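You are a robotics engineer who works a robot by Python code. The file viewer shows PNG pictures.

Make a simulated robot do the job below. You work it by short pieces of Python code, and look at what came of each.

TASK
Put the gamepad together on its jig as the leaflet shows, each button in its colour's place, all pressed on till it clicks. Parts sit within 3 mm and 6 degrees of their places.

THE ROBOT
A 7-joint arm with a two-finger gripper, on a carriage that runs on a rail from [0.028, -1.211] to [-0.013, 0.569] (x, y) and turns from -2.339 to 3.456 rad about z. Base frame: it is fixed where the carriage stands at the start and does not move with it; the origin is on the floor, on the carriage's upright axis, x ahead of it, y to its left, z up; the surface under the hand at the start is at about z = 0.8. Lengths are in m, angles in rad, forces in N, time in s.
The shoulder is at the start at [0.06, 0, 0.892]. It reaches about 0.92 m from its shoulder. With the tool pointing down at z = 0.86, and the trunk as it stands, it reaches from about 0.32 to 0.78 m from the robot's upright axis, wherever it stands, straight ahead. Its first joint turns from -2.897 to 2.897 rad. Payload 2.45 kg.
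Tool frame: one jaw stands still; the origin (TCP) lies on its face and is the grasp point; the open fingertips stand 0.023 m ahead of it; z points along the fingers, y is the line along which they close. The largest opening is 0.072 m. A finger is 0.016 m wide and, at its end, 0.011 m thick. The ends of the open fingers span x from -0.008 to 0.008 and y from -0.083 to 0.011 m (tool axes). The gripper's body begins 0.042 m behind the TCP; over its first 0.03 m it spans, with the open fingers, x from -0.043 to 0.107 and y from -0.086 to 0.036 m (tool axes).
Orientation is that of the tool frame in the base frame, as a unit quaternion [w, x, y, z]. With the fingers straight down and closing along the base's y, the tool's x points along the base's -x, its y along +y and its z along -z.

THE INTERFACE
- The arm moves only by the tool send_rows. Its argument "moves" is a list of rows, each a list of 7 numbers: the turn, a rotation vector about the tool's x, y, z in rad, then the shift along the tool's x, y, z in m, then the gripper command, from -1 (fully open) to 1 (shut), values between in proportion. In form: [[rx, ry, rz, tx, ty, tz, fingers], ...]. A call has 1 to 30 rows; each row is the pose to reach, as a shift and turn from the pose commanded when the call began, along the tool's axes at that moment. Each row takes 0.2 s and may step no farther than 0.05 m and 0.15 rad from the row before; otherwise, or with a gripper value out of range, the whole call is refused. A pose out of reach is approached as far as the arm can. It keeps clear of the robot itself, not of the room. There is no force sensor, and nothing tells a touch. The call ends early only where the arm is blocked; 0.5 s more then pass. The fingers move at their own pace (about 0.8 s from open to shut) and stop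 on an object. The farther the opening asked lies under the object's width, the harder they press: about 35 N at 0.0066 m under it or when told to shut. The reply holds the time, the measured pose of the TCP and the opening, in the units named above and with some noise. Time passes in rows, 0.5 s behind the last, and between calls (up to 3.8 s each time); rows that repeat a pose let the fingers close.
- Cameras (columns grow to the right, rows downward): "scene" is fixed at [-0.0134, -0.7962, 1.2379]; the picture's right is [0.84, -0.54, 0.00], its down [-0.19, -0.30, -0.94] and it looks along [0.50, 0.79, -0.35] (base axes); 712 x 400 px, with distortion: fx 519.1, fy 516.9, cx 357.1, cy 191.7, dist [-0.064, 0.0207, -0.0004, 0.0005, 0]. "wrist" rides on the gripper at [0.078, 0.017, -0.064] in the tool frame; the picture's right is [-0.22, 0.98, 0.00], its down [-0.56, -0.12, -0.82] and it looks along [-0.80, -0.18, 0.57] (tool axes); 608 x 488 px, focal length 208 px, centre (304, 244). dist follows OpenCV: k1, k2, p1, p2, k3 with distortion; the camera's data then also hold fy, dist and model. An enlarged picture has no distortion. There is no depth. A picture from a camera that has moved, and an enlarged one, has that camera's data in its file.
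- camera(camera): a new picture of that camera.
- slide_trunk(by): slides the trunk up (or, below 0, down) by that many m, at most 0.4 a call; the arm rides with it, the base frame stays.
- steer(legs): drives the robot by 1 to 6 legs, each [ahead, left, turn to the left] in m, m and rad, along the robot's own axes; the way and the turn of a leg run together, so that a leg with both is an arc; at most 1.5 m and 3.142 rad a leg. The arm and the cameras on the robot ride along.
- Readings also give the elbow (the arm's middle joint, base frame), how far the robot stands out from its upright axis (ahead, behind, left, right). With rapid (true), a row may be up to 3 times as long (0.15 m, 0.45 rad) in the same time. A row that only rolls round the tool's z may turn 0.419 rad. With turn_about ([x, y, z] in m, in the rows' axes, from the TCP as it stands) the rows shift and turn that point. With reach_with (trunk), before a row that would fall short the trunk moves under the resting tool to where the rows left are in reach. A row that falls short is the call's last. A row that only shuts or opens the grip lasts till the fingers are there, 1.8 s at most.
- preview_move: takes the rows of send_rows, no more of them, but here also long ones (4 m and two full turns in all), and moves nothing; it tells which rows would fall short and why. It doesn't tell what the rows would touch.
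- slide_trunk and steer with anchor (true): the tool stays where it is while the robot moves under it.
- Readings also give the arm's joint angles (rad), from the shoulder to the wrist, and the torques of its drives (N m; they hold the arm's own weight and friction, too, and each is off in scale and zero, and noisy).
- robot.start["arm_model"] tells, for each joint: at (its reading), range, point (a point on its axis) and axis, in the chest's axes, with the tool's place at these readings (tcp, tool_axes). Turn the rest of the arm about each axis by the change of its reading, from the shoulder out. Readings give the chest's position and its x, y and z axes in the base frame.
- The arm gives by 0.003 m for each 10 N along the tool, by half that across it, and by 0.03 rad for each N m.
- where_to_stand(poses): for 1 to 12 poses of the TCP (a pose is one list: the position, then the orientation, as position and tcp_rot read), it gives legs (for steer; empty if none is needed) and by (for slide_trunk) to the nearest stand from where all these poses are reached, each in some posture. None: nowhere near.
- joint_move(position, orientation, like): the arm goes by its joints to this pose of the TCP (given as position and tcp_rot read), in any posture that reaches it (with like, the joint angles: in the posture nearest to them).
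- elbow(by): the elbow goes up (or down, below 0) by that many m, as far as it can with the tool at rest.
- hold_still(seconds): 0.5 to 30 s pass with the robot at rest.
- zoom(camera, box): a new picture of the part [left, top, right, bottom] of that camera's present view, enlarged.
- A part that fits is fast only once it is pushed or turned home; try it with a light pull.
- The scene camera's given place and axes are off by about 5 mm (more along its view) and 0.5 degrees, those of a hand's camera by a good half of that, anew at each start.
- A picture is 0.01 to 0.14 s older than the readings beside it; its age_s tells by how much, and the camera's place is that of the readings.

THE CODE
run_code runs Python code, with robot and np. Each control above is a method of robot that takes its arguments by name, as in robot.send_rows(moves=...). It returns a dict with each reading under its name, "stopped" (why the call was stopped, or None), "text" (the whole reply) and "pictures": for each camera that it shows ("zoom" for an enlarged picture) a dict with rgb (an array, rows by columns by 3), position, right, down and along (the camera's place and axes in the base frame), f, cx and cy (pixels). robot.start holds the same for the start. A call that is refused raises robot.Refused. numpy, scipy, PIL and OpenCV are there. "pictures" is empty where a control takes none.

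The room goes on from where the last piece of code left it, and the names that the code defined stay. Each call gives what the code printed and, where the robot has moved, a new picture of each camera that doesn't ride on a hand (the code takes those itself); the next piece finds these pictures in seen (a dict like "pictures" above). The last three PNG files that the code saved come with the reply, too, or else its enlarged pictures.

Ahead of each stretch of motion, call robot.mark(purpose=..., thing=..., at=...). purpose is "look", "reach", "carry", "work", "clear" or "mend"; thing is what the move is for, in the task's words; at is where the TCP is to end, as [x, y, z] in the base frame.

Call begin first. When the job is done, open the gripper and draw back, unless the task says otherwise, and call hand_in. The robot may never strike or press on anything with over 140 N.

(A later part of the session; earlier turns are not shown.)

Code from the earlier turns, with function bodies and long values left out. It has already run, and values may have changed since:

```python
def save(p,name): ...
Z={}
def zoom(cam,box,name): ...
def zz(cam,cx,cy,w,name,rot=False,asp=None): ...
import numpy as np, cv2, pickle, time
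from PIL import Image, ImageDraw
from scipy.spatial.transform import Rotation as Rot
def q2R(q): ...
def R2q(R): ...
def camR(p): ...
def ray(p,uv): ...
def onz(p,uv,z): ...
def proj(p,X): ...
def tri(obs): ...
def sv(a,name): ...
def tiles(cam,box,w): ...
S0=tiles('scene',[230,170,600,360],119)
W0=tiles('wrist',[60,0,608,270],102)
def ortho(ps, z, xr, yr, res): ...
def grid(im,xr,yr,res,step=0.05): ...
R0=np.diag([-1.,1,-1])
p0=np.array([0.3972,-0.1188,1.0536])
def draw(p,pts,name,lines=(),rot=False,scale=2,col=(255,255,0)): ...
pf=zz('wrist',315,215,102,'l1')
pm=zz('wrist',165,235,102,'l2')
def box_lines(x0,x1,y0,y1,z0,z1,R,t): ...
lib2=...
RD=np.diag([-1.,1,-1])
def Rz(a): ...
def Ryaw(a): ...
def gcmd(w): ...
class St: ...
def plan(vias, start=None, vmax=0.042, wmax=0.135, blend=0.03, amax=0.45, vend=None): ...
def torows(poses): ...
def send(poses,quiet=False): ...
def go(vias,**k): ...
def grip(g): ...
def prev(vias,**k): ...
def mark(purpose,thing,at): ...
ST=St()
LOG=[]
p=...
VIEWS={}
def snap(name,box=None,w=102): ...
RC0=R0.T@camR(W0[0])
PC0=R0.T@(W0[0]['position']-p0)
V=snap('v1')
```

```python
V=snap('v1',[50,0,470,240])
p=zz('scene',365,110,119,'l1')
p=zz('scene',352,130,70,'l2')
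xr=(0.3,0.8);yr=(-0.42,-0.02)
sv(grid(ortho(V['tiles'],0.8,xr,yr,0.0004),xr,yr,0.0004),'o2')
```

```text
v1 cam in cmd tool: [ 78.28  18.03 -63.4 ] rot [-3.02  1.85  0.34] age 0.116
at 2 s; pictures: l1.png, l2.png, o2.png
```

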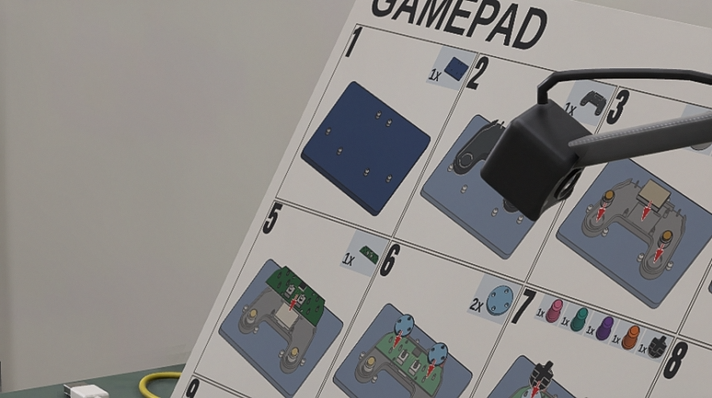

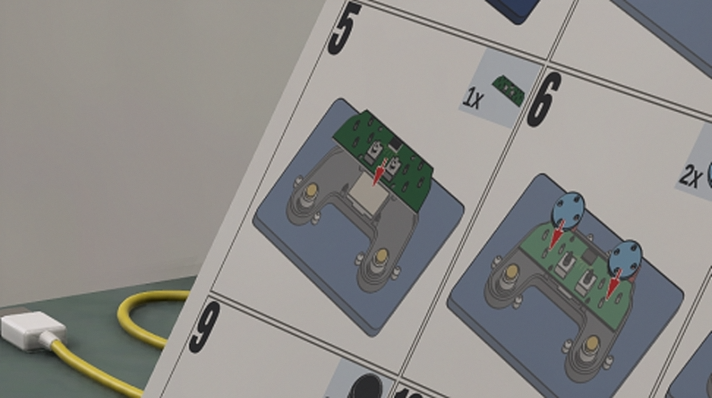

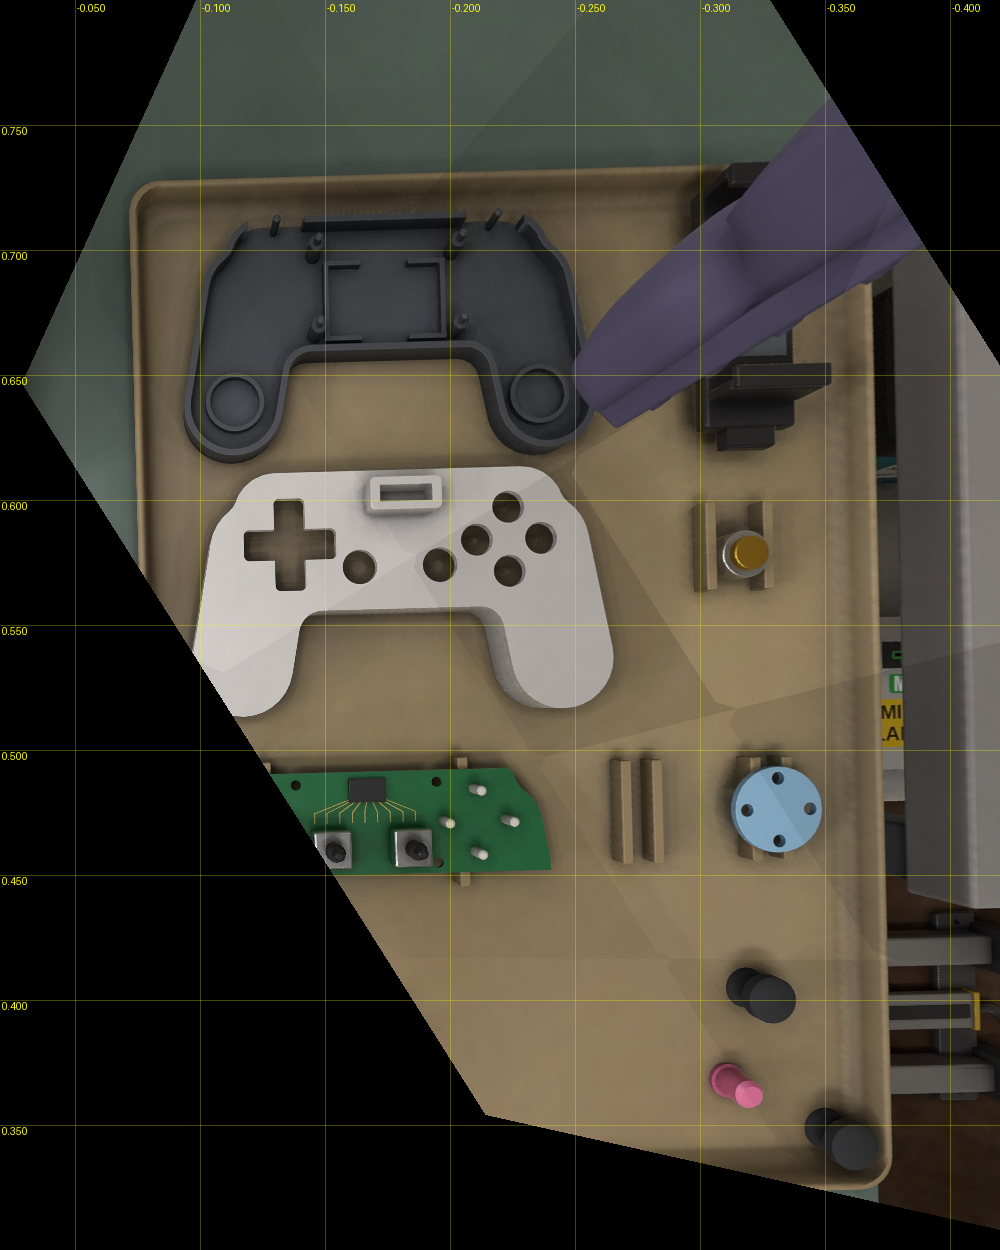

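```python
go([((0.68,-0.168,0.955),Ryaw(-80),-1),((0.712,-0.172,0.895),Ryaw(-89),-1)])
V=snap('v2'); sv(V['full']['rgb'],'l1')
```

```text
t 4.5 rows 9 cmd [ 0.712 -0.172  0.895] err mm [ 0.7  1.1 -0.7] mrad [-2.8 -2.9 -0.5] w 0.0719 tq [-0.08, -33.1, -1.66, -6.29, 0.08, 0.07, 0.0]
v2 cam in cmd tool: [ 78.87  19.58 -64.  ] rot [-1.37 -1.93  1.18] age 0.105
at 5 s; pictures: scene, l1.png
```

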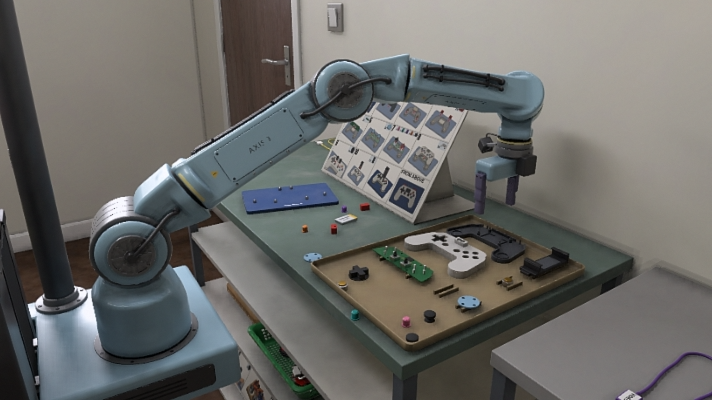

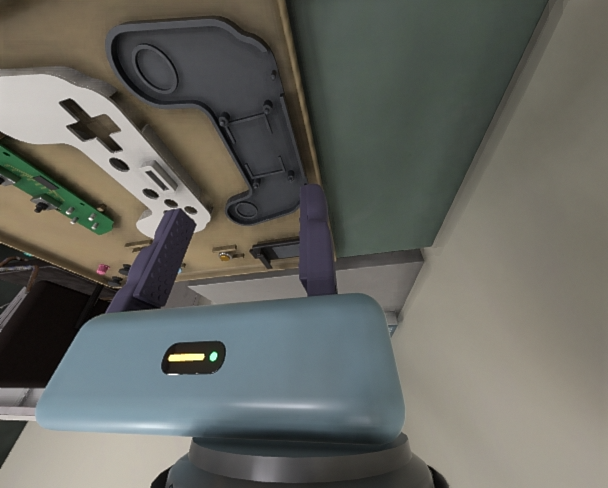

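```python
V=snap('v2',[0,0,350,285])
lib3=r'''
def sample(ps,X):
    # colour at 3D points X(...,3) from the best tile; nan where unseen
    sh=X.shape[:-1]; Xf=X.reshape(-1,3); n=len(Xf)
    out=np.full((n,3),np.nan,np.float32); best=np.zeros(n)
    for p in ps:
        uv=(proj(p,Xf)-0.5); h,w=p['rgb'].shape[:2]
        m=np.minimum(np.minimum(uv[:,0],w-1-uv[:,0]),np.minimum(uv[:,1],h-1-uv[:,1]))
        m=np.where(((Xf-p['position'])@np.asarray(p['along']))>0,m,-1)
        m=np.where(m>0,m+p['f']*10,m)
        k=m>best
        if not k.any(): continue
        u=uv[k]; i=np.floor(u).astype(int); f=(u-i)[:,:,None]; A=np.asarray(p['rgb'])
        i1=np.minimum(i+1,[w-1,h-1])
        out[k]=(A[i[:,1],i[:,0]]*(1-f[:,0])+A[i[:,1],i1[:,0]]*f[:,0])*(1-f[:,1])+(A[i1[:,1],i[:,0]]*(1-f[:,0])+A[i1[:,1],i1[:,0]]*f[:,0])*f[:,1]
        best[k]=m[k]
    return out.reshape(*sh,3)
def patch(ps,c,half,res,ang=0,gamma=1.0,step=0.01,lines=(),pts=(),label=True):
    # top view about c(x,y,z); picture up = direction at ang deg from +x
    hu,hr=(half,half) if np.isscalar(half) else half
    a=np.radians(ang); U=np.array([np.cos(a),np.sin(a),0]); Rt=np.array([np.sin(a),-np.cos(a),0])
    us=np.arange(hu,-hu-1e-9,-res); rs=np.arange(-hr,hr+1e-9,res); c=np.asarray(c,float)
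    X=c+us[:,None,None]*U+rs[None,:,None]*Rt
    im=np.nan_to_num(sample(ps,X)); im=255*(im/255)**gamma
    I=Image.fromarray(np.clip(im,0,255).astype(np.uint8)); D=ImageDraw.Draw(I,'RGBA')
    if step:
        for u in np.arange(-np.floor(hu/step)*step,hu+1e-9,step):
            r=(hu-u)/res; D.line([(0,r),(I.width,r)],fill=(255,255,0,50)); 
            if label: D.text((2,r),'%.0f'%(u*1e3),fill=(255,255,0,255))
        for u in np.arange(-np.floor(hr/step)*step,hr+1e-9,step):
            r=(hr+u)/res; D.line([(r,0),(r,I.height)],fill=(255,255,0,50)); 
            if label: D.text((r+2,2),'%.0f'%(u*1e3),fill=(255,255,0,255))
    o=np.asarray(ps[0]['position'])
    def f(P):
        P=np.asarray(P,float); P=o+(P-o)*((c[2]-o[2])/(P[...,2]-o[2]))[...,None]
        return np.stack([(hr+(P-c)@Rt)/res,(hu-(P-c)@U)/res],-1)
    for L in lines: D.line([tuple(u) for u in f(L)],fill=(0,255,255,200))
    for P in pts:
        for u in np.atleast_2d(f(P)): D.ellipse([u[0]-1,u[1]-1,u[0]+1,u[1]+1],fill=(255,0,0,255))
    return np.array(I)
def circ(c,r,n=60,a0=0,a1=360):
    a=np.radians(np.linspace(a0,a1,n)); return np.asarray(c,float)+r*np.stack([np.cos(a),np.sin(a),0*a],-1)
def edges(ps,P,N,rng,res=None,sign=0,chan=None,sig=1.5,minG=2):
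    # search along N from P for the strongest colour edge; returns points, strength
    res=res or max(rng/30,0.00004)
    s=np.arange(-rng,rng+1e-9,res)
    from scipy.ndimage import gaussian_filter1d as gf
    Tn=np.cross(N,[0,0,1.]); 
    C=np.mean([sample(ps,P[:,None,:]+s[None,:,None]*N[:,None,:]+k*res*Tn[:,None,:]) for k in(-2,-1,0,1,2)],0)
    ok=~np.isnan(C).any((1,2)); C=np.nan_to_num(C)
    G=gf(C,sig,axis=1,order=1,mode='nearest')
    if chan is not None: g=G@np.asarray(chan,float); g=np.abs(g) if sign==0 else g*sign
    elif sign: g=G.mean(-1)*sign
    else: g=np.linalg.norm(G,axis=-1)
    i=np.clip(g.argmax(1),1,len(s)-2); k=np.arange(len(P))
    a,b,c=g[k,i-1],g[k,i],g[k,i+1]; d=np.clip(0.5*(a-c)/(a-2*b+c-1e-9),-1,1)
    ok&=(i>1)&(i<len(s)-2)&(b>minG*0.1)
    return P+((s[i]+d*res)[:,None])*N,b*ok
def fitc(ps,c,r,rng=0.001,sign=0,chan=None,arc=(0,360),fixr=False,it=3,n=72):
    from scipy.optimize import least_squares
    c=np.array(c,float)
    for k in range(it):
        a=np.radians(np.linspace(arc[0],arc[1],n,endpoint=False)); N=np.stack([np.cos(a),np.sin(a),0*a],-1)
        E,w=edges(ps,c+r*N,N,rng if k==0 else max(rng*0.6**k,0.0005),sign=sign,chan=chan); E=E[w>0]
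        if len(E)<10: return None
        f=lambda x:(np.linalg.norm(E[:,:2]-x[:2]*1e-3,axis=1)-(r if fixr else x[2]*1e-3))*1e3
        s=least_squares(f,np.r_[c[:2],r]*1e3,loss='cauchy',f_scale=0.1 if k else 0.2)
        c[:2]=s.x[:2]*1e-3
        if not fixr: r=s.x[2]*1e-3
    return dict(c=c,r=r,rms=np.median(np.abs(s.fun)),E=E,inl=np.mean(np.abs(s.fun)<0.2)*len(E)/n)
def hcat(ims,cols=None):
    cols=cols or len(ims); h=max(i.shape[0] for i in ims); w=max(i.shape[1] for i in ims)
    rows=-(-len(ims)//cols); O=np.zeros((rows*(h+3),cols*(w+3),3),np.uint8)
    for k,i in enumerate(ims): O[(k//cols)*(h+3):(k//cols)*(h+3)+i.shape[0],(k%cols)*(w+3):(k%cols)*(w+3)+i.shape[1]]=i
    return O
'''
open('lib3.py','w').write(lib3); exec(lib3)
sv(patch(VIEWS['v2']['tiles'],(0.665,-0.175,0.80),(0.065,0.095),0.00015,gamma=0.7),'l1')
sv(patch(VIEWS['v1']['tiles'],(0.665,-0.175,0.80),(0.065,0.095),0.00015,gamma=0.7),'l2')
```

```text
v2 cam in cmd tool: [ 78.87  19.58 -64.  ] rot [-1.58 -1.81  0.96] age 0.105
at 5 s; pictures: l1.png, l2.png
```

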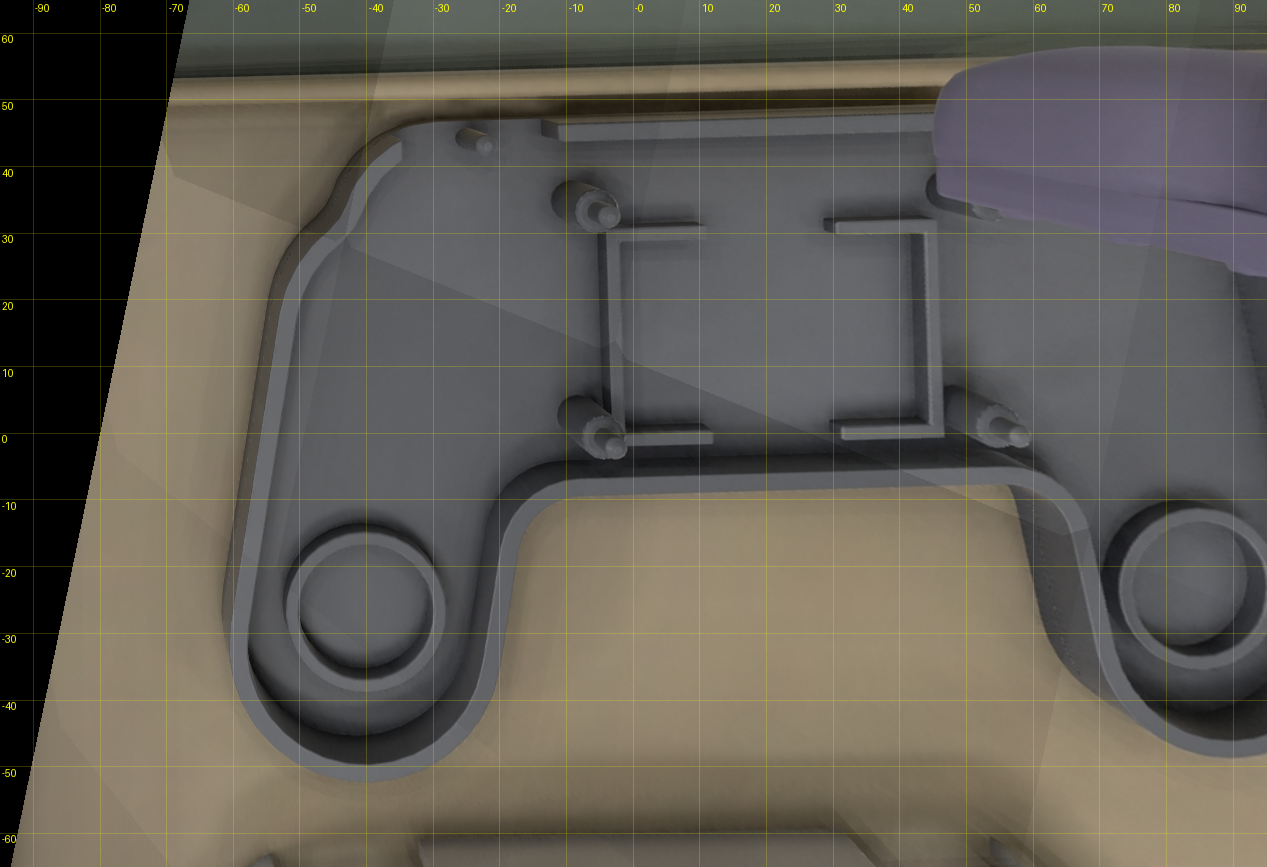

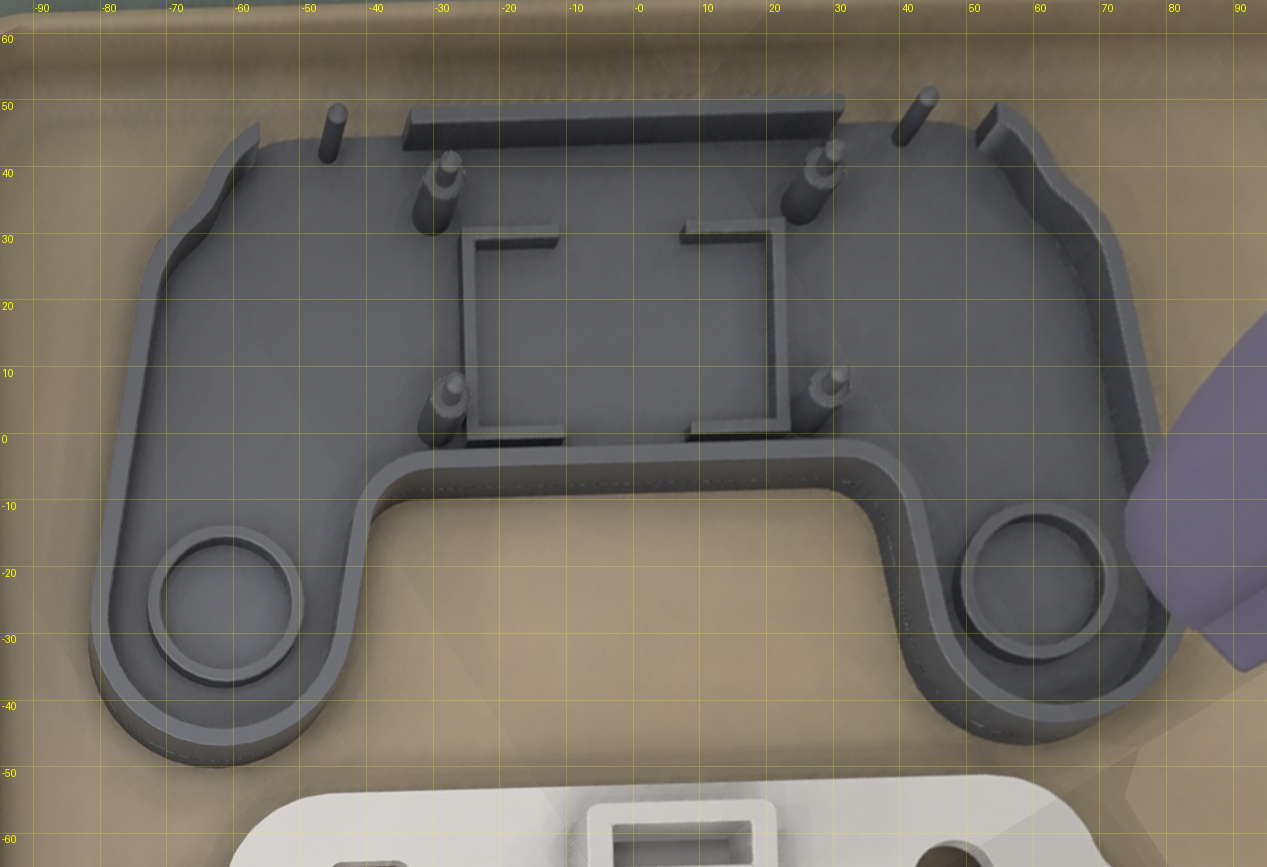

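```python
for k,V in VIEWS.items():
    print(k,{a:b for a,b in V['full'].items() if a!='rgb'}); print('  ',{a:b for a,b in V['tiles'][0].items() if a!='rgb'})
print(ST.last['text'])
p=zz('scene',495,205,119,'l3')
draw(p,[],'l3',box_lines(-.008,.008,-.083,-.072,0,.023,ST.R,ST.p)+box_lines(-.008,.008,0,.011,0,.023,ST.R,ST.p))
xr=(0.4,0.8);yr=(-0.42,-0.02)
sv(grid(ortho(VIEWS['v2']['tiles'],0.8,xr,yr,0.0004),xr,yr,0.0004),'o2')
```

```text
v0 {'position': array([ 0.3197, -0.1015,  1.1178]), 'right': array([0.218 , 0.9759, 0.0001]), 'down': array([ 0.5597, -0.1251,  0.8192]), 'along': array([ 0.7995, -0.1785, -0.5735]), 'f': 207.6, 'cx': 304.0, 'cy': 244.0, 'age_s': 0.114}
   {'position': array([ 0.3197, -0.1015,  1.1178]), 'right': array([0.218 , 0.9759, 0.0001]), 'down': array([ 0.5597, -0.1251,  0.8192]), 'along': array([ 0.7995, -0.1785, -0.5735]), 'f': 1236.8, 'cx': 1454.0, 'cy': 1453.9, 'age_s': 0.114}
v1 {'position': array([ 0.5174, -0.0819,  1.0634]), 'right': array([0.8444, 0.5357, 0.0027]), 'down': array([ 0.3065, -0.4872,  0.8178]), 'along': array([ 0.4393, -0.6898, -0.5755]), 'f': 207.6, 'cx': 304.0, 'cy': 244.0, 'age_s': 0.116}
   {'position': array([ 0.5174, -0.0819,  1.0634]), 'right': array([0.8444, 0.5357, 0.0027]), 'down': array([ 0.3065, -0.4872,  0.8178]), 'along': array([ 0.4393, -0.6898, -0.5755]), 'f': 1236.8, 'cx': 1513.6, 'cy': 1453.9, 'age_s': 0.116}
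v2 {'position': array([ 0.7302, -0.0928,  0.959 ]), 'right': array([ 0.9794, -0.2019,  0.0021]), 'down': array([-0.1171, -0.5602,  0.82  ]), 'along': array([-0.1644, -0.8034, -0.5724]), 'f': 207.6, 'cx': 304.0, 'cy': 244.0, 'age_s': 0.105}
   {'position': array([ 0.7302, -0.0928,  0.959 ]), 'right': array([ 0.9794, -0.2019,  0.0021]), 'down': array([-0.1171, -0.5602,  0.82  ]), 'along': array([-0.1644, -0.8034, -0.5724]), 'f': 1236.8, 'cx': 1811.4, 'cy': 1453.9, 'age_s': 0.105}
t: 4.5
position: [0.7127, -0.1709, 0.8943]
tcp_rot: [0.002, 0.701, 0.713, 0.0]
grip_width: 0.0719
joint angles: [0.141, 0.949, -0.314, 0.834, -0.244, 1.662, 0.677]
joint torques: [-0.08, -33.1, -1.66, -6.29, 0.08, 0.07, 0.0]
elbow: [0.407, -0.0585, 1.1002]
joints allow a turn about the tool's z of: [3.316, -4.014]
trunk travel left (down, up): [-0.375, 0.215]
robot x, y, heading: [0.0, 0.0006, 0.002]
stands out: [0.777, 0.228, 0.782, 1.424]
chest position: [-0.0009, -0.0002, 0.8923]
chest axes: [[1.0, 0.0, 0.0], [0.0, 1.0, 0.0], [0.0, 0.0, 1.0]]
at 5 s; pictures: l3.png, o2.png
```

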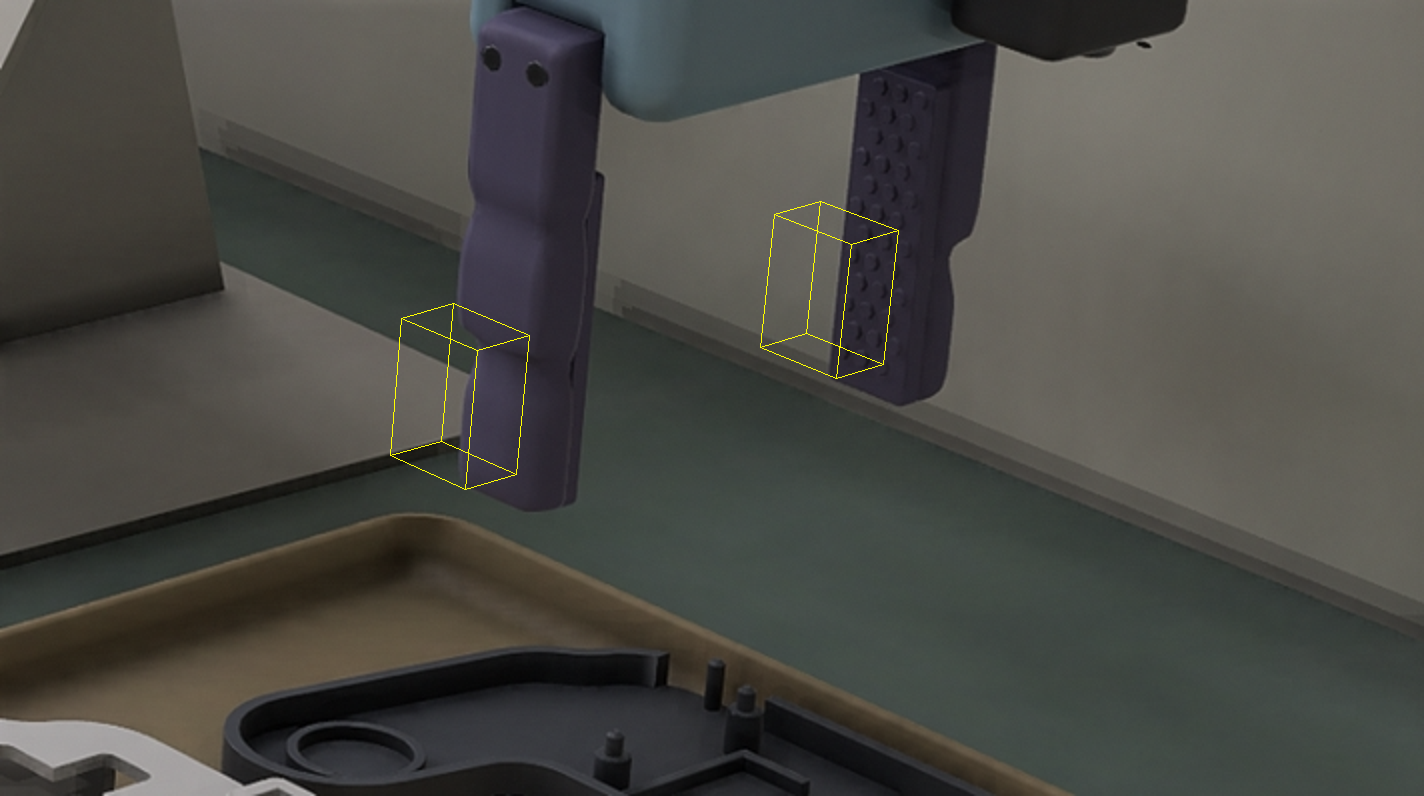

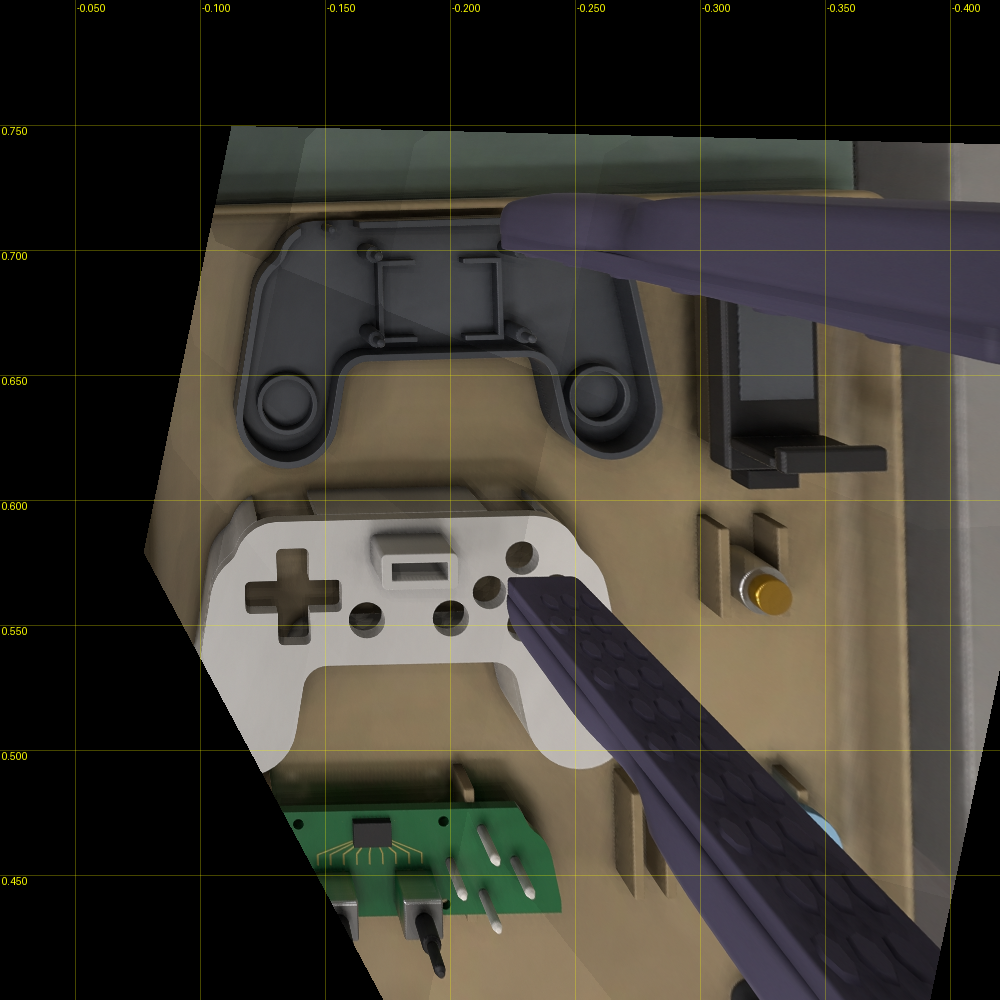

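```python
S1=tiles('scene',[230,170,600,360],119)
xr=(0.28,0.8);yr=(-0.4,0.36)
a=ortho(S0,0.8,xr,yr,0.0007); b=ortho(S1,0.8,xr,yr,0.0007)
sv(grid(b,xr,yr,0.0007),'o1'); sv(np.abs(a-b)*3,'o2')
```

```text
at 5 s; pictures: o1.png, o2.png
```

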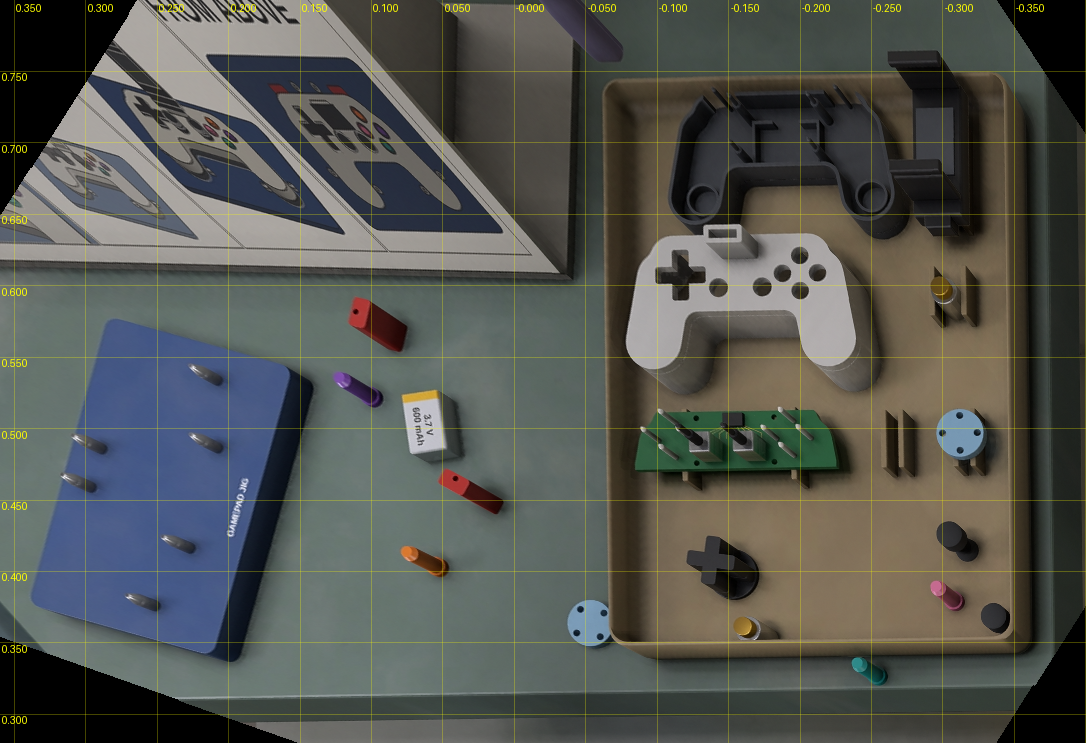

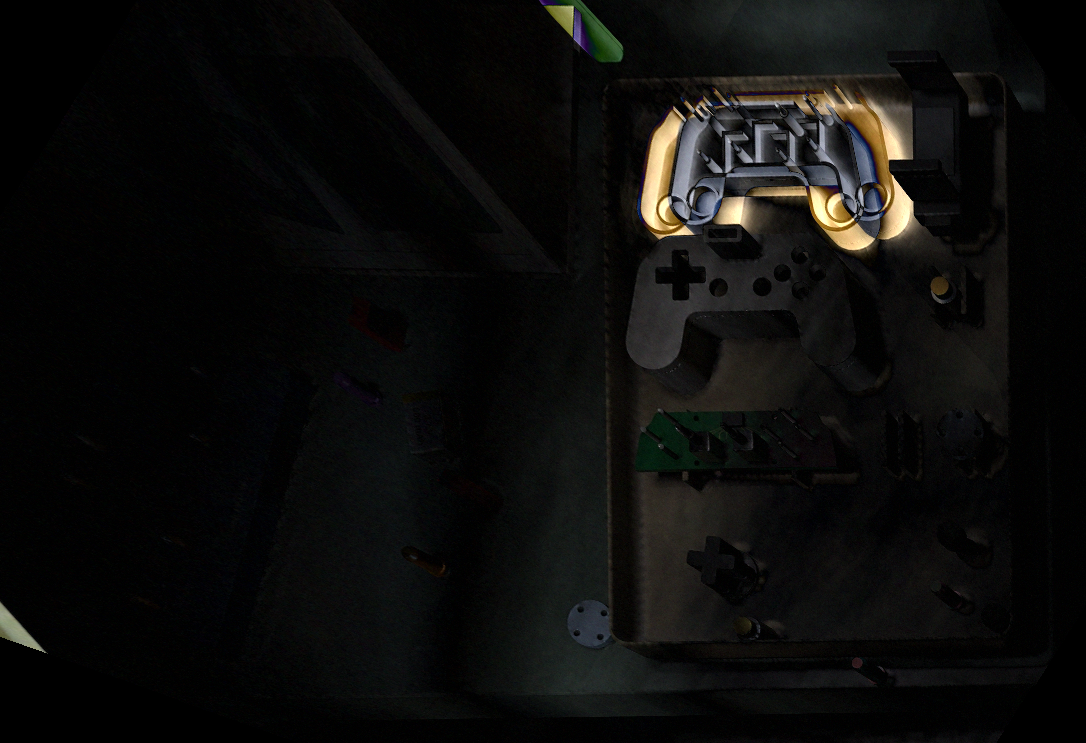

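```python
VIEWS['s']=dict(full=S1[0],tiles=S1)
def pose_of(k):
    V=VIEWS[k]
    if 'R' not in V: V['R']=camR(V['full']); V['c']=np.array(V['full']['position'],float)
    return V['R'],V['c']
def setcam(ps,R,c): return [dict(p,position=c,right=R[:,0],down=R[:,1],along=R[:,2]) for p in ps]
def T(k):
    R,c=pose_of(k); return setcam(VIEWS[k]['tiles'],R,c)
def triz(obs):
    # obs: list of (view, point seen on some plane)
    A=np.zeros((3,3));b=np.zeros(3);Ds=[]
    for k,X in obs:
        c=pose_of(k)[1]; d=np.asarray(X)-c; d/=np.linalg.norm(d); M=np.eye(3)-np.outer(d,d);A+=M;b+=M@c;Ds.append((c,d))
    X=np.linalg.solve(A,b); return X,np.array([np.linalg.norm(np.cross(X-c,d)) for c,d in Ds])*1e3
print(triz([('v1',(0.5735,-0.1635,.8)),('v2',(0.552,-0.166,.8))]))
print(triz([('v1',(0.4875,-0.1943,.8)),('v2',(0.4715,-0.197,.8))]))
print(triz([('v1',(0.579,-0.320,.8)),('v2',(0.562,-0.328,.8)),('v0',(0.589,-0.318,.8))]))
ims=[patch(T(k),(0.55,-0.22,0.812),(0.11,0.135),0.00045) for k in ('v0','v1','v2','s')]
sv(hcat(ims,2),'o1')
```

```text
(array([ 0.5701, -0.1585,  0.8161]), array([0.0342, 0.0342]))
(array([ 0.4887, -0.1899,  0.8105]), array([0.1298, 0.1298]))
(array([ 0.5763, -0.3079,  0.8139]), array([0.6303, 0.2848, 0.7353]))
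at 5 s; pictures: o1.png
```

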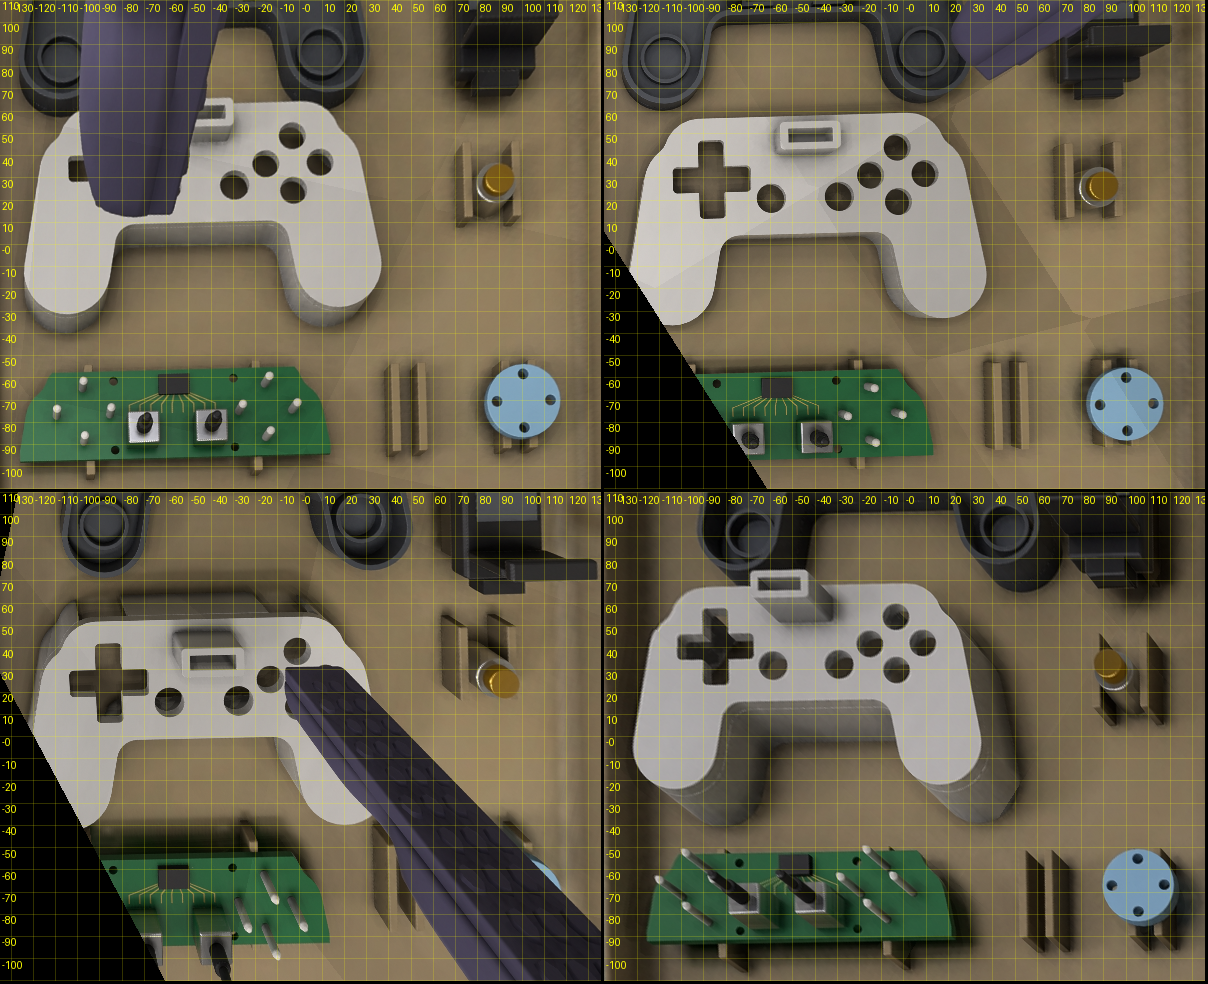

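```python
org={'v0':(0,0),'v1':(604,0),'v2':(0,492),'s':(604,492)}
def px2(k,u):
    return np.array([0.55+0.11-(u[1]-org[k][1])*0.00045,-0.22+0.135-(u[0]-org[k][0])*0.00045,0.812])
F={'hLs':(0.0063,1,dict(v1=(771,198),v2=(169,702),s=(773,665))),
'hRs':(0.0063,1,dict(v0=(234,184),v1=(838,196),v2=(238,700),s=(839,664))),
'hW':(0.006,1,dict(v0=(265,164),v1=(870,175),v2=(270,679),s=(869,643))),
'hN':(0.006,1,dict(v0=(292,135),v1=(896,146),v2=(297,650),s=(896,616))),
'hE':(0.006,1,dict(v0=(319,162),v1=(925,173),s=(922,643))),
'hS':(0.006,1,dict(v0=(293,190),v1=(898,201),s=(896,669))),
'pTL':(0.002,1,dict(v0=(113,381),v1=(716,383),v2=(113,870),s=(739,862))),
'pTR':(0.002,1,dict(v0=(233,378),v1=(836,380),v2=(232,867),s=(857,861))),
'pBL':(0.002,1,dict(v0=(115,450),s=(740,931))),
'pBR':(0.002,1,dict(v0=(235,447),s=(857,929))),
'dN':(0.0023,1,dict(v0=(523,374),v1=(1126,377),s=(1137,858))),
'dW':(0.0023,1,dict(v0=(497,401),v1=(1100,404),s=(1112,885))),
'dE':(0.0023,1,dict(v0=(550,399),v1=(1153,403),s=(1164,884))),
'dS':(0.0023,1,dict(v0=(524,427),v1=(1127,430),s=(1138,911))),
'mot':(0.0062,-1,dict(v0=(499,178),v1=(1103,185),v2=(504,683),s=(1110,662)))}
OBS={}  # (feature,view) -> unit ray in camera axes
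def addobs(f,k,X):
    R,c=pose_of(k); d=R.T@(np.asarray(X)-c); OBS[(f,k)]=d/np.linalg.norm(d)
ims=[]
for f,(r,sg,d) in F.items():
    for k,u in d.items():
        c=px2(k,u); ps=T(k)
        o=fitc(ps,c,r,0.0009,sign=sg if f!='mot' else 0)
        addobs(f,k,o['c']); print(f,k,o['c'],'r %.2f rms %.3f inl %.2f'%(o['r']*1e3,o['rms'],o['inl']))
        ims.append(patch(ps,o['c'],r*1.5,r*3/130,step=0,lines=[circ(o['c'],o['r'])],gamma=0.8))
sv(hcat(ims,10),'o1')
```

```text
hLs v1 [ 0.571  -0.1601  0.812 ] r 6.58 rms 0.018 inl 1.00
hLs v2 [ 0.5655 -0.1611  0.812 ] r 6.68 rms 0.014 inl 0.99
hLs s [ 0.5821 -0.1609  0.812 ] r 6.40 rms 0.065 inl 0.94
hRs v0 [ 0.577  -0.1904  0.812 ] r 6.57 rms 0.040 inl 0.96
hRs v1 [ 0.5719 -0.1907  0.812 ] r 6.59 rms 0.020 inl 0.99
hRs v2 [ 0.5662 -0.1922  0.812 ] r 6.68 rms 0.018 inl 0.99
hRs s [ 0.5826 -0.1906  0.812 ] r 6.41 rms 0.047 inl 0.96
hW v0 [ 0.5866 -0.2044  0.812 ] r 6.03 rms 0.042 inl 0.97
hW v1 [ 0.5814 -0.2048  0.812 ] r 6.08 rms 0.023 inl 0.99
hW v2 [ 0.5758 -0.2064  0.812 ] r 6.16 rms 0.021 inl 0.99
hW s [ 0.5918 -0.2044  0.812 ] r 5.92 rms 0.058 inl 0.89
hN v0 [ 0.5992 -0.2163  0.812 ] r 6.03 rms 0.041 inl 1.00
hN v1 [ 0.594  -0.2167  0.812 ] r 6.07 rms 0.020 inl 0.99
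hN v2 [ 0.5885 -0.2186  0.812 ] r 6.17 rms 0.018 inl 0.99
hN s [ 0.604  -0.2162  0.812 ] r 5.92 rms 0.044 inl 0.94
hE v0 [ 0.5872 -0.2288  0.812 ] r 6.02 rms 0.043 inl 0.93
hE v1 [ 0.5821 -0.2293  0.812 ] r 6.07 rms 0.023 inl 0.94
hE s [ 0.5923 -0.2282  0.812 ] r 5.94 rms 0.062 inl 0.97
hS v0 [ 0.5746 -0.2169  0.812 ] r 6.04 rms 0.041 inl 0.96
hS v1 [ 0.5695 -0.2173  0.812 ] r 6.08 rms 0.020 inl 0.97
hS s [ 0.5801 -0.2164  0.812 ] r 5.91 rms 0.043 inl 0.94
pTL v0 [ 0.4887 -0.1359  0.812 ] r 1.97 rms 0.028 inl 1.00
pTL v1 [ 0.4875 -0.1356  0.812 ] r 1.96 rms 0.009 inl 1.00
pTL v2 [ 0.49   -0.1357  0.812 ] r 1.94 rms 0.017 inl 1.00
pTL s [ 0.4932 -0.1457  0.812 ] r 1.91 rms 0.038 inl 0.99
pTR v0 [ 0.4901 -0.1898  0.812 ] r 1.95 rms 0.025 inl 1.00
pTR v1 [ 0.489  -0.1893  0.812 ] r 1.94 rms 0.014 inl 0.99
pTR v2 [ 0.4911 -0.1894  0.812 ] r 1.92 rms 0.020 inl 1.00
pTR s [ 0.4942 -0.1985  0.812 ] r 1.88 rms 0.039 inl 0.86
pBL v0 [ 0.4577 -0.1367  0.812 ] r 1.94 rms 0.024 inl 0.99
pBL s [ 0.4627 -0.1461  0.812 ] r 1.89 rms 0.046 inl 0.96
pBR v0 [ 0.4591 -0.1906  0.812 ] r 1.94 rms 0.025 inl 1.00
pBR s [ 0.4636 -0.1989  0.812 ] r 1.92 rms 0.045 inl 0.96
dN v0 [ 0.492  -0.3202  0.812 ] r 2.38 rms 0.047 inl 0.99
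dN v1 [ 0.4903 -0.3198  0.812 ] r 2.40 rms 0.033 inl 1.00
dN s [ 0.4952 -0.325   0.812 ] r 2.35 rms 0.035 inl 1.00
dW v0 [ 0.4796 -0.3085  0.812 ] r 2.39 rms 0.033 inl 1.00
dW v1 [ 0.4781 -0.308   0.812 ] r 2.40 rms 0.028 inl 1.00
dW s [ 0.4831 -0.3134  0.812 ] r 2.38 rms 0.046 inl 0.99
dE v0 [ 0.4803 -0.3325  0.812 ] r 2.40 rms 0.025 inl 1.00
dE v1 [ 0.4787 -0.332   0.812 ] r 2.39 rms 0.025 inl 1.00
dE s [ 0.4835 -0.3369  0.812 ] r 2.37 rms 0.046 inl 0.97
dS v0 [ 0.4679 -0.3208  0.812 ] r 2.37 rms 0.034 inl 1.00
dS v1 [ 0.4664 -0.3204  0.812 ] r 2.38 rms 0.038 inl 1.00
dS s [ 0.4715 -0.3253  0.812 ] r 2.36 rms 0.029 inl 1.00
mot v0 [ 0.58   -0.3097  0.812 ] r 6.45 rms 0.073 inl 0.85
mot v1 [ 0.5766 -0.3099  0.812 ] r 6.43 rms 0.047 inl 0.90
mot v2 [ 0.5738 -0.312   0.812 ] r 6.48 rms 0.074 inl 0.76
mot s [ 0.5832 -0.3115  0.812 ] r 6.36 rms 0.115 inl 0.64
at 5 s; pictures: o1.png
```

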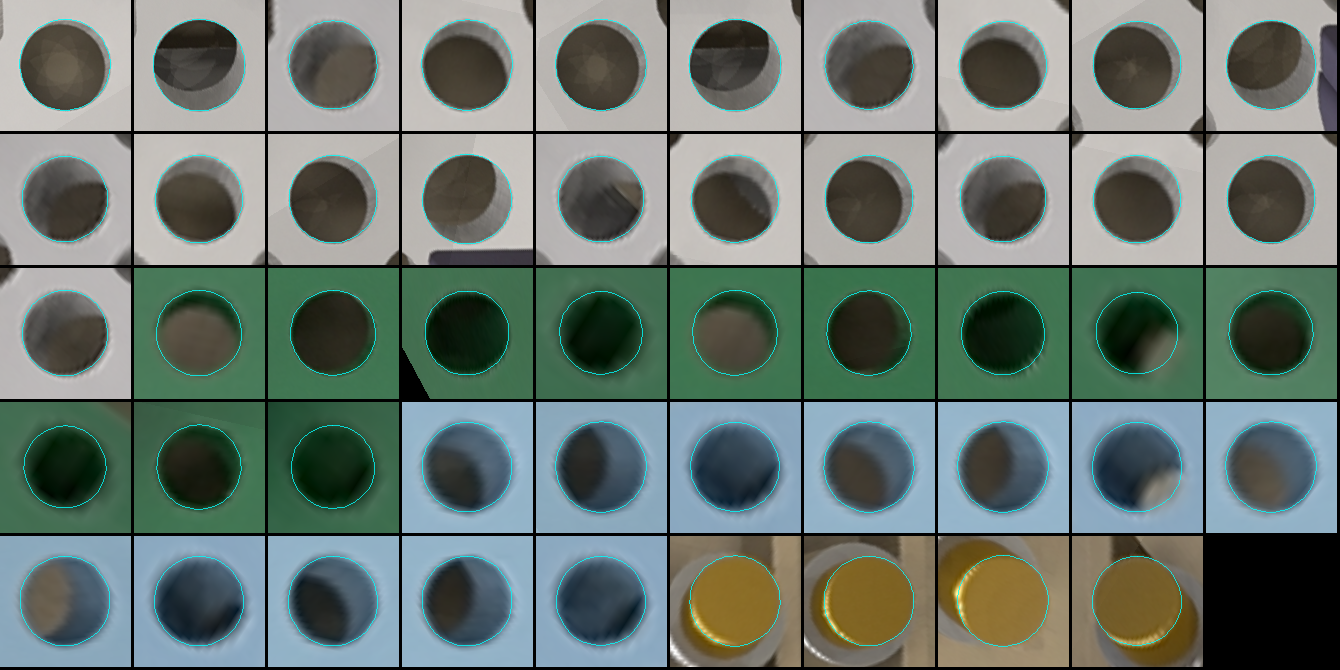

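```python
lib4=r'''
from scipy.optimize import least_squares
def rv(v): return Rot.from_rotvec(v).as_matrix()
def ba(views,feats=None,verbose=True,extra=None,sp=0.6,sr=2.0):
    # unknowns in mm / mrad
    global HE,PTS
    obs=[(f,k,d) for (f,k),d in OBS.items() if k in views]
    cnt={}
    for f,k,d in obs: cnt[f]=cnt.get(f,0)+1
    fs=[f for f in cnt if cnt[f]>=2]; obs=[o for o in obs if o[0] in fs]
    X0=[]
    for f in fs:
        X0.append(triz([(k,pose_of(k)[1]+pose_of(k)[0]@d) for g,k,d in obs if g==f])[0])
    X0=np.array(X0); nv=len(views)
    rep={k:(camR(VIEWS[k]['full']),np.array(VIEWS[k]['full']['position'],float)) for k in views}
    fi=np.array([fs.index(o[0]) for o in obs]); vi=np.array([views.index(o[1]) for o in obs]); D=np.array([o[2] for o in obs])
    def poses(x):
        Rs=[];cs=[]
        for i,k in enumerate(views):
            R,c=rep[k]; e=x[6+6*i:12+6*i]*1e-3
            if k!='s':
                Rt=R@RC0.T
                c=c+Rt@(x[:3]*1e-3); R=Rt@rv(x[3:6]*1e-3)@RC0
            Rs.append(rv(e[3:])@R); cs.append(c+e[:3])
        return np.array(Rs),np.array(cs)
    sig=np.array([0.12 if views[v]=='s' else 0.06 for v in vi])
    def res(x,raw=False):
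        Rs,cs=poses(x); X=X0+x[6+6*nv:].reshape(-1,3)*1e-3
        v=np.einsum('nji,nj->ni',Rs[vi],X[fi]-cs[vi]); e=np.cross(v,D)*1e3
        if raw: return np.linalg.norm(e,axis=1)
        r=[(e/sig[:,None]).ravel(),x[:3]/2.0,x[3:6]/4.0]
        for i,k in enumerate(views):
            e=x[6+6*i:12+6*i]; r.append(e/([8]*3+[12]*3) if k=='s' else e/([sp]*3+[sr]*3))
        if extra: r.append(extra(dict(zip(fs,X)),dict(zip(views,zip(Rs,cs))),x))
        return np.concatenate(r)
    s=least_squares(res,np.zeros(6+6*nv+3*len(fs)),loss='soft_l1',f_scale=3)
    Rs,cs=poses(s.x); X=X0+s.x[6+6*nv:].reshape(-1,3)*1e-3
    cov=np.linalg.inv(s.jac.T@s.jac); sd=np.sqrt(np.diag(cov))
    for i,k in enumerate(views): VIEWS[k]['R'],VIEWS[k]['c']=Rs[i],cs[i]
    HE=s.x[:6].copy(); PTS.update(dict(zip(fs,X)))
    if verbose:
        print('hand-eye',np.round(HE,2),'sd',np.round(sd[:6],2))
        for i,k in enumerate(views): print(k,np.round(s.x[6+6*i:12+6*i],2))
        e=res(s.x,True); print('res mm: rms %.3f'%np.sqrt(np.mean(e**2)),[(o[0],o[1],round(a,2)) for o,a in zip(obs,e) if a>0.2])
    return dict(zip(fs,X))
'''
open('lib4.py','w').write(lib4); exec(lib4); PTS={}
def ex(P,C,x):
    # flat parts lie level
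    r=[]
    for grp in (['hLs','hRs','hW','hN','hE','hS'],['pTL','pTR','pBL','pBR'],['dN','dW','dE','dS']):
        z=np.array([P[g][2] for g in grp]); r+=list((z-z.mean())*1e3/0.05)
    return np.array(r)
P=ba(['v0','v1','v2','s'],extra=ex)
for f in P: print(f,P[f])
```

```text
hand-eye [-1.45  0.41  0.2   1.3   3.35  2.27] sd [1.18 1.14 1.95 1.62 1.46 3.27]
v0 [-0.22  0.05 -0.26  0.02  0.56 -0.32]
v1 [ 0.56 -0.14  0.15 -0.16 -0.2  -0.28]
v2 [-0.31  0.13  0.09  0.5   0.39  0.04]
s [-3.33 -8.52  3.41  4.07  0.98 12.95]
res mm: rms 0.015 []
hLs [ 0.5708 -0.1592  0.8169]
hRs [ 0.5716 -0.1891  0.8169]
hW [ 0.5809 -0.2029  0.8169]
hN [ 0.5932 -0.2146  0.8169]
hE [ 0.5815 -0.2268  0.8169]
hS [ 0.5692 -0.2151  0.8169]
pTL [ 0.4884 -0.1362  0.8113]
pTR [ 0.4897 -0.1901  0.8113]
pBL [ 0.4575 -0.1369  0.8113]
pBR [ 0.4588 -0.1908  0.8113]
dN [ 0.4909 -0.3198  0.8121]
dW [ 0.4786 -0.3082  0.8121]
dE [ 0.4792 -0.3321  0.8121]
dS [ 0.4669 -0.3205  0.8121]
mot [ 0.5765 -0.3079  0.8144]
at 5 s; pictures: none, as the robot has not moved
```

```python
P=ba(['v0','v1','v2','s'],extra=ex,sp=0.04,sr=0.1)
P=ba(['v0','v1','v2','s'],extra=ex,sp=0.5,sr=1.0)
print(PC0, RC0)
pf=zz('wrist',308,192,30,'l1'); pm=zz('wrist',183,220,36,'l2'); 
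for p in (pf,pm): print({k:v for k,v in p.items() if k!='rgb'})
sv(255*(hcat([pf['rgb'],pm['rgb']])/255.)**0.6,'l1')
```

```text
hand-eye [-4.71  3.32 -0.42 -0.18  3.66 18.13] sd [0.38 0.31 1.94 0.67 0.67 1.18]
v0 [-0.02  0.02 -0.06  0.11  0.09  0.02]
v1 [ 0.02 -0.05  0.05 -0.17 -0.02 -0.01]
v2 [ 0.    0.03  0.    0.03  0.01 -0.02]
s [-10.93  -0.67   1.21   5.68  -1.61  -1.93]
res mm: rms 0.037 []
hand-eye [-1.51  0.55  0.2   1.37  3.55  2.78] sd [1.07 1.04 1.95 1.16 1.04 3.22]
v0 [-0.24  0.04 -0.25  0.08  0.3  -0.15]
v1 [ 0.57 -0.15  0.17 -0.19 -0.29 -0.15]
v2 [-0.28  0.14  0.07  0.25  0.24  0.12]
s [-3.66 -8.41  3.46  3.99  0.89 12.56]
res mm: rms 0.015 []
[ 0.0775  0.0173 -0.0642] [[-0.218  -0.5597 -0.7995]
 [ 0.976  -0.1251 -0.1785]
 [-0.0001 -0.8192  0.5735]]
{'position': array([ 0.7302, -0.0928,  0.959 ]), 'right': array([ 0.9794, -0.2019,  0.0021]), 'down': array([-0.1171, -0.5602,  0.82  ]), 'along': array([-0.1644, -0.8034, -0.5724]), 'f': 3321.1, 'cx': 240.0, 'cy': 1076.0, 'age_s': 0.105}
{'position': array([ 0.7302, -0.0928,  0.959 ]), 'right': array([ 0.9794, -0.2019,  0.0021]), 'down': array([-0.1171, -0.5602,  0.82  ]), 'along': array([-0.1644, -0.8034, -0.5724]), 'f': 3321.1, 'cx': 2240.0, 'cy': 628.0, 'age_s': 0.105}
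at 5 s; pictures: l2.png, l1.png
```

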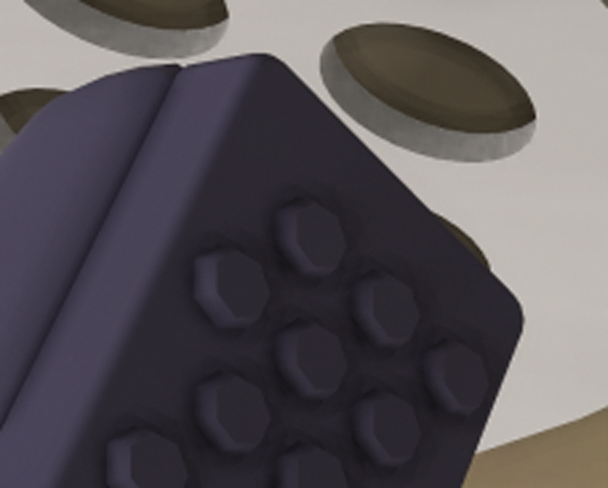

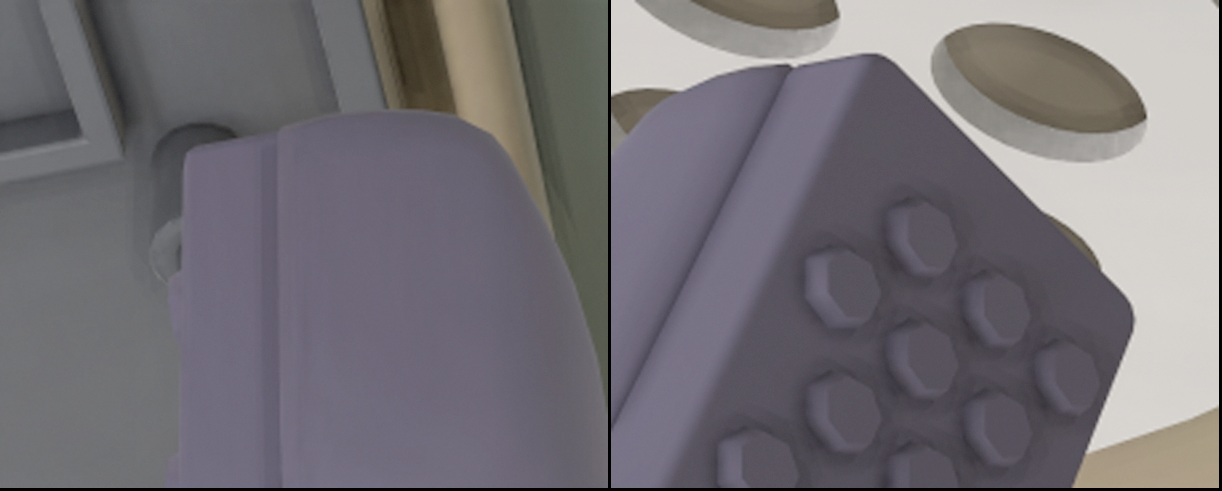

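```python
def cray(p,u): d=np.array([(u[0]+.5-p['cx'])/p['f'],(u[1]+.5-p['cy'])/p['f'],1]); return d/np.linalg.norm(d)
FA=cray(pf,(186,151)); FB=cray(pm,(274,51.5)); FC=cray(pm,(531,311))
for dr in ([0,0,0],HE[3:]):
    Rc=rv(np.array(dr)*1e-3)@RC0
    a,b,c=Rc@FA,Rc@FB,Rc@FC
    s,res_,_,_=np.linalg.lstsq(np.stack([a,-b],1),np.array([0,0.0719,0]),rcond=None)
    A,B=a*s[0],b*s[1]; C=c*B[1]/c[1]
    print('A',A*1e3,'B',B*1e3,'C',C*1e3,'cam in tool',(np.array([(B[0]-C[0])/2,0,0.023])-A)*1e3)
```

```text
A [-69.5188 -17.311   87.0407] B [-69.6552 -89.2106  86.9318] C [-84.5895 -89.2106  86.9385] cam in tool [ 76.9859  17.311  -64.0407]
A [-69.0055 -17.5836  87.0669] B [-69.0681 -89.4835  87.0173] C [-83.9568 -89.4835  87.0366] cam in tool [ 76.4499  17.5836 -64.0669]
at 5 s; pictures: none, as the robot has not moved
```

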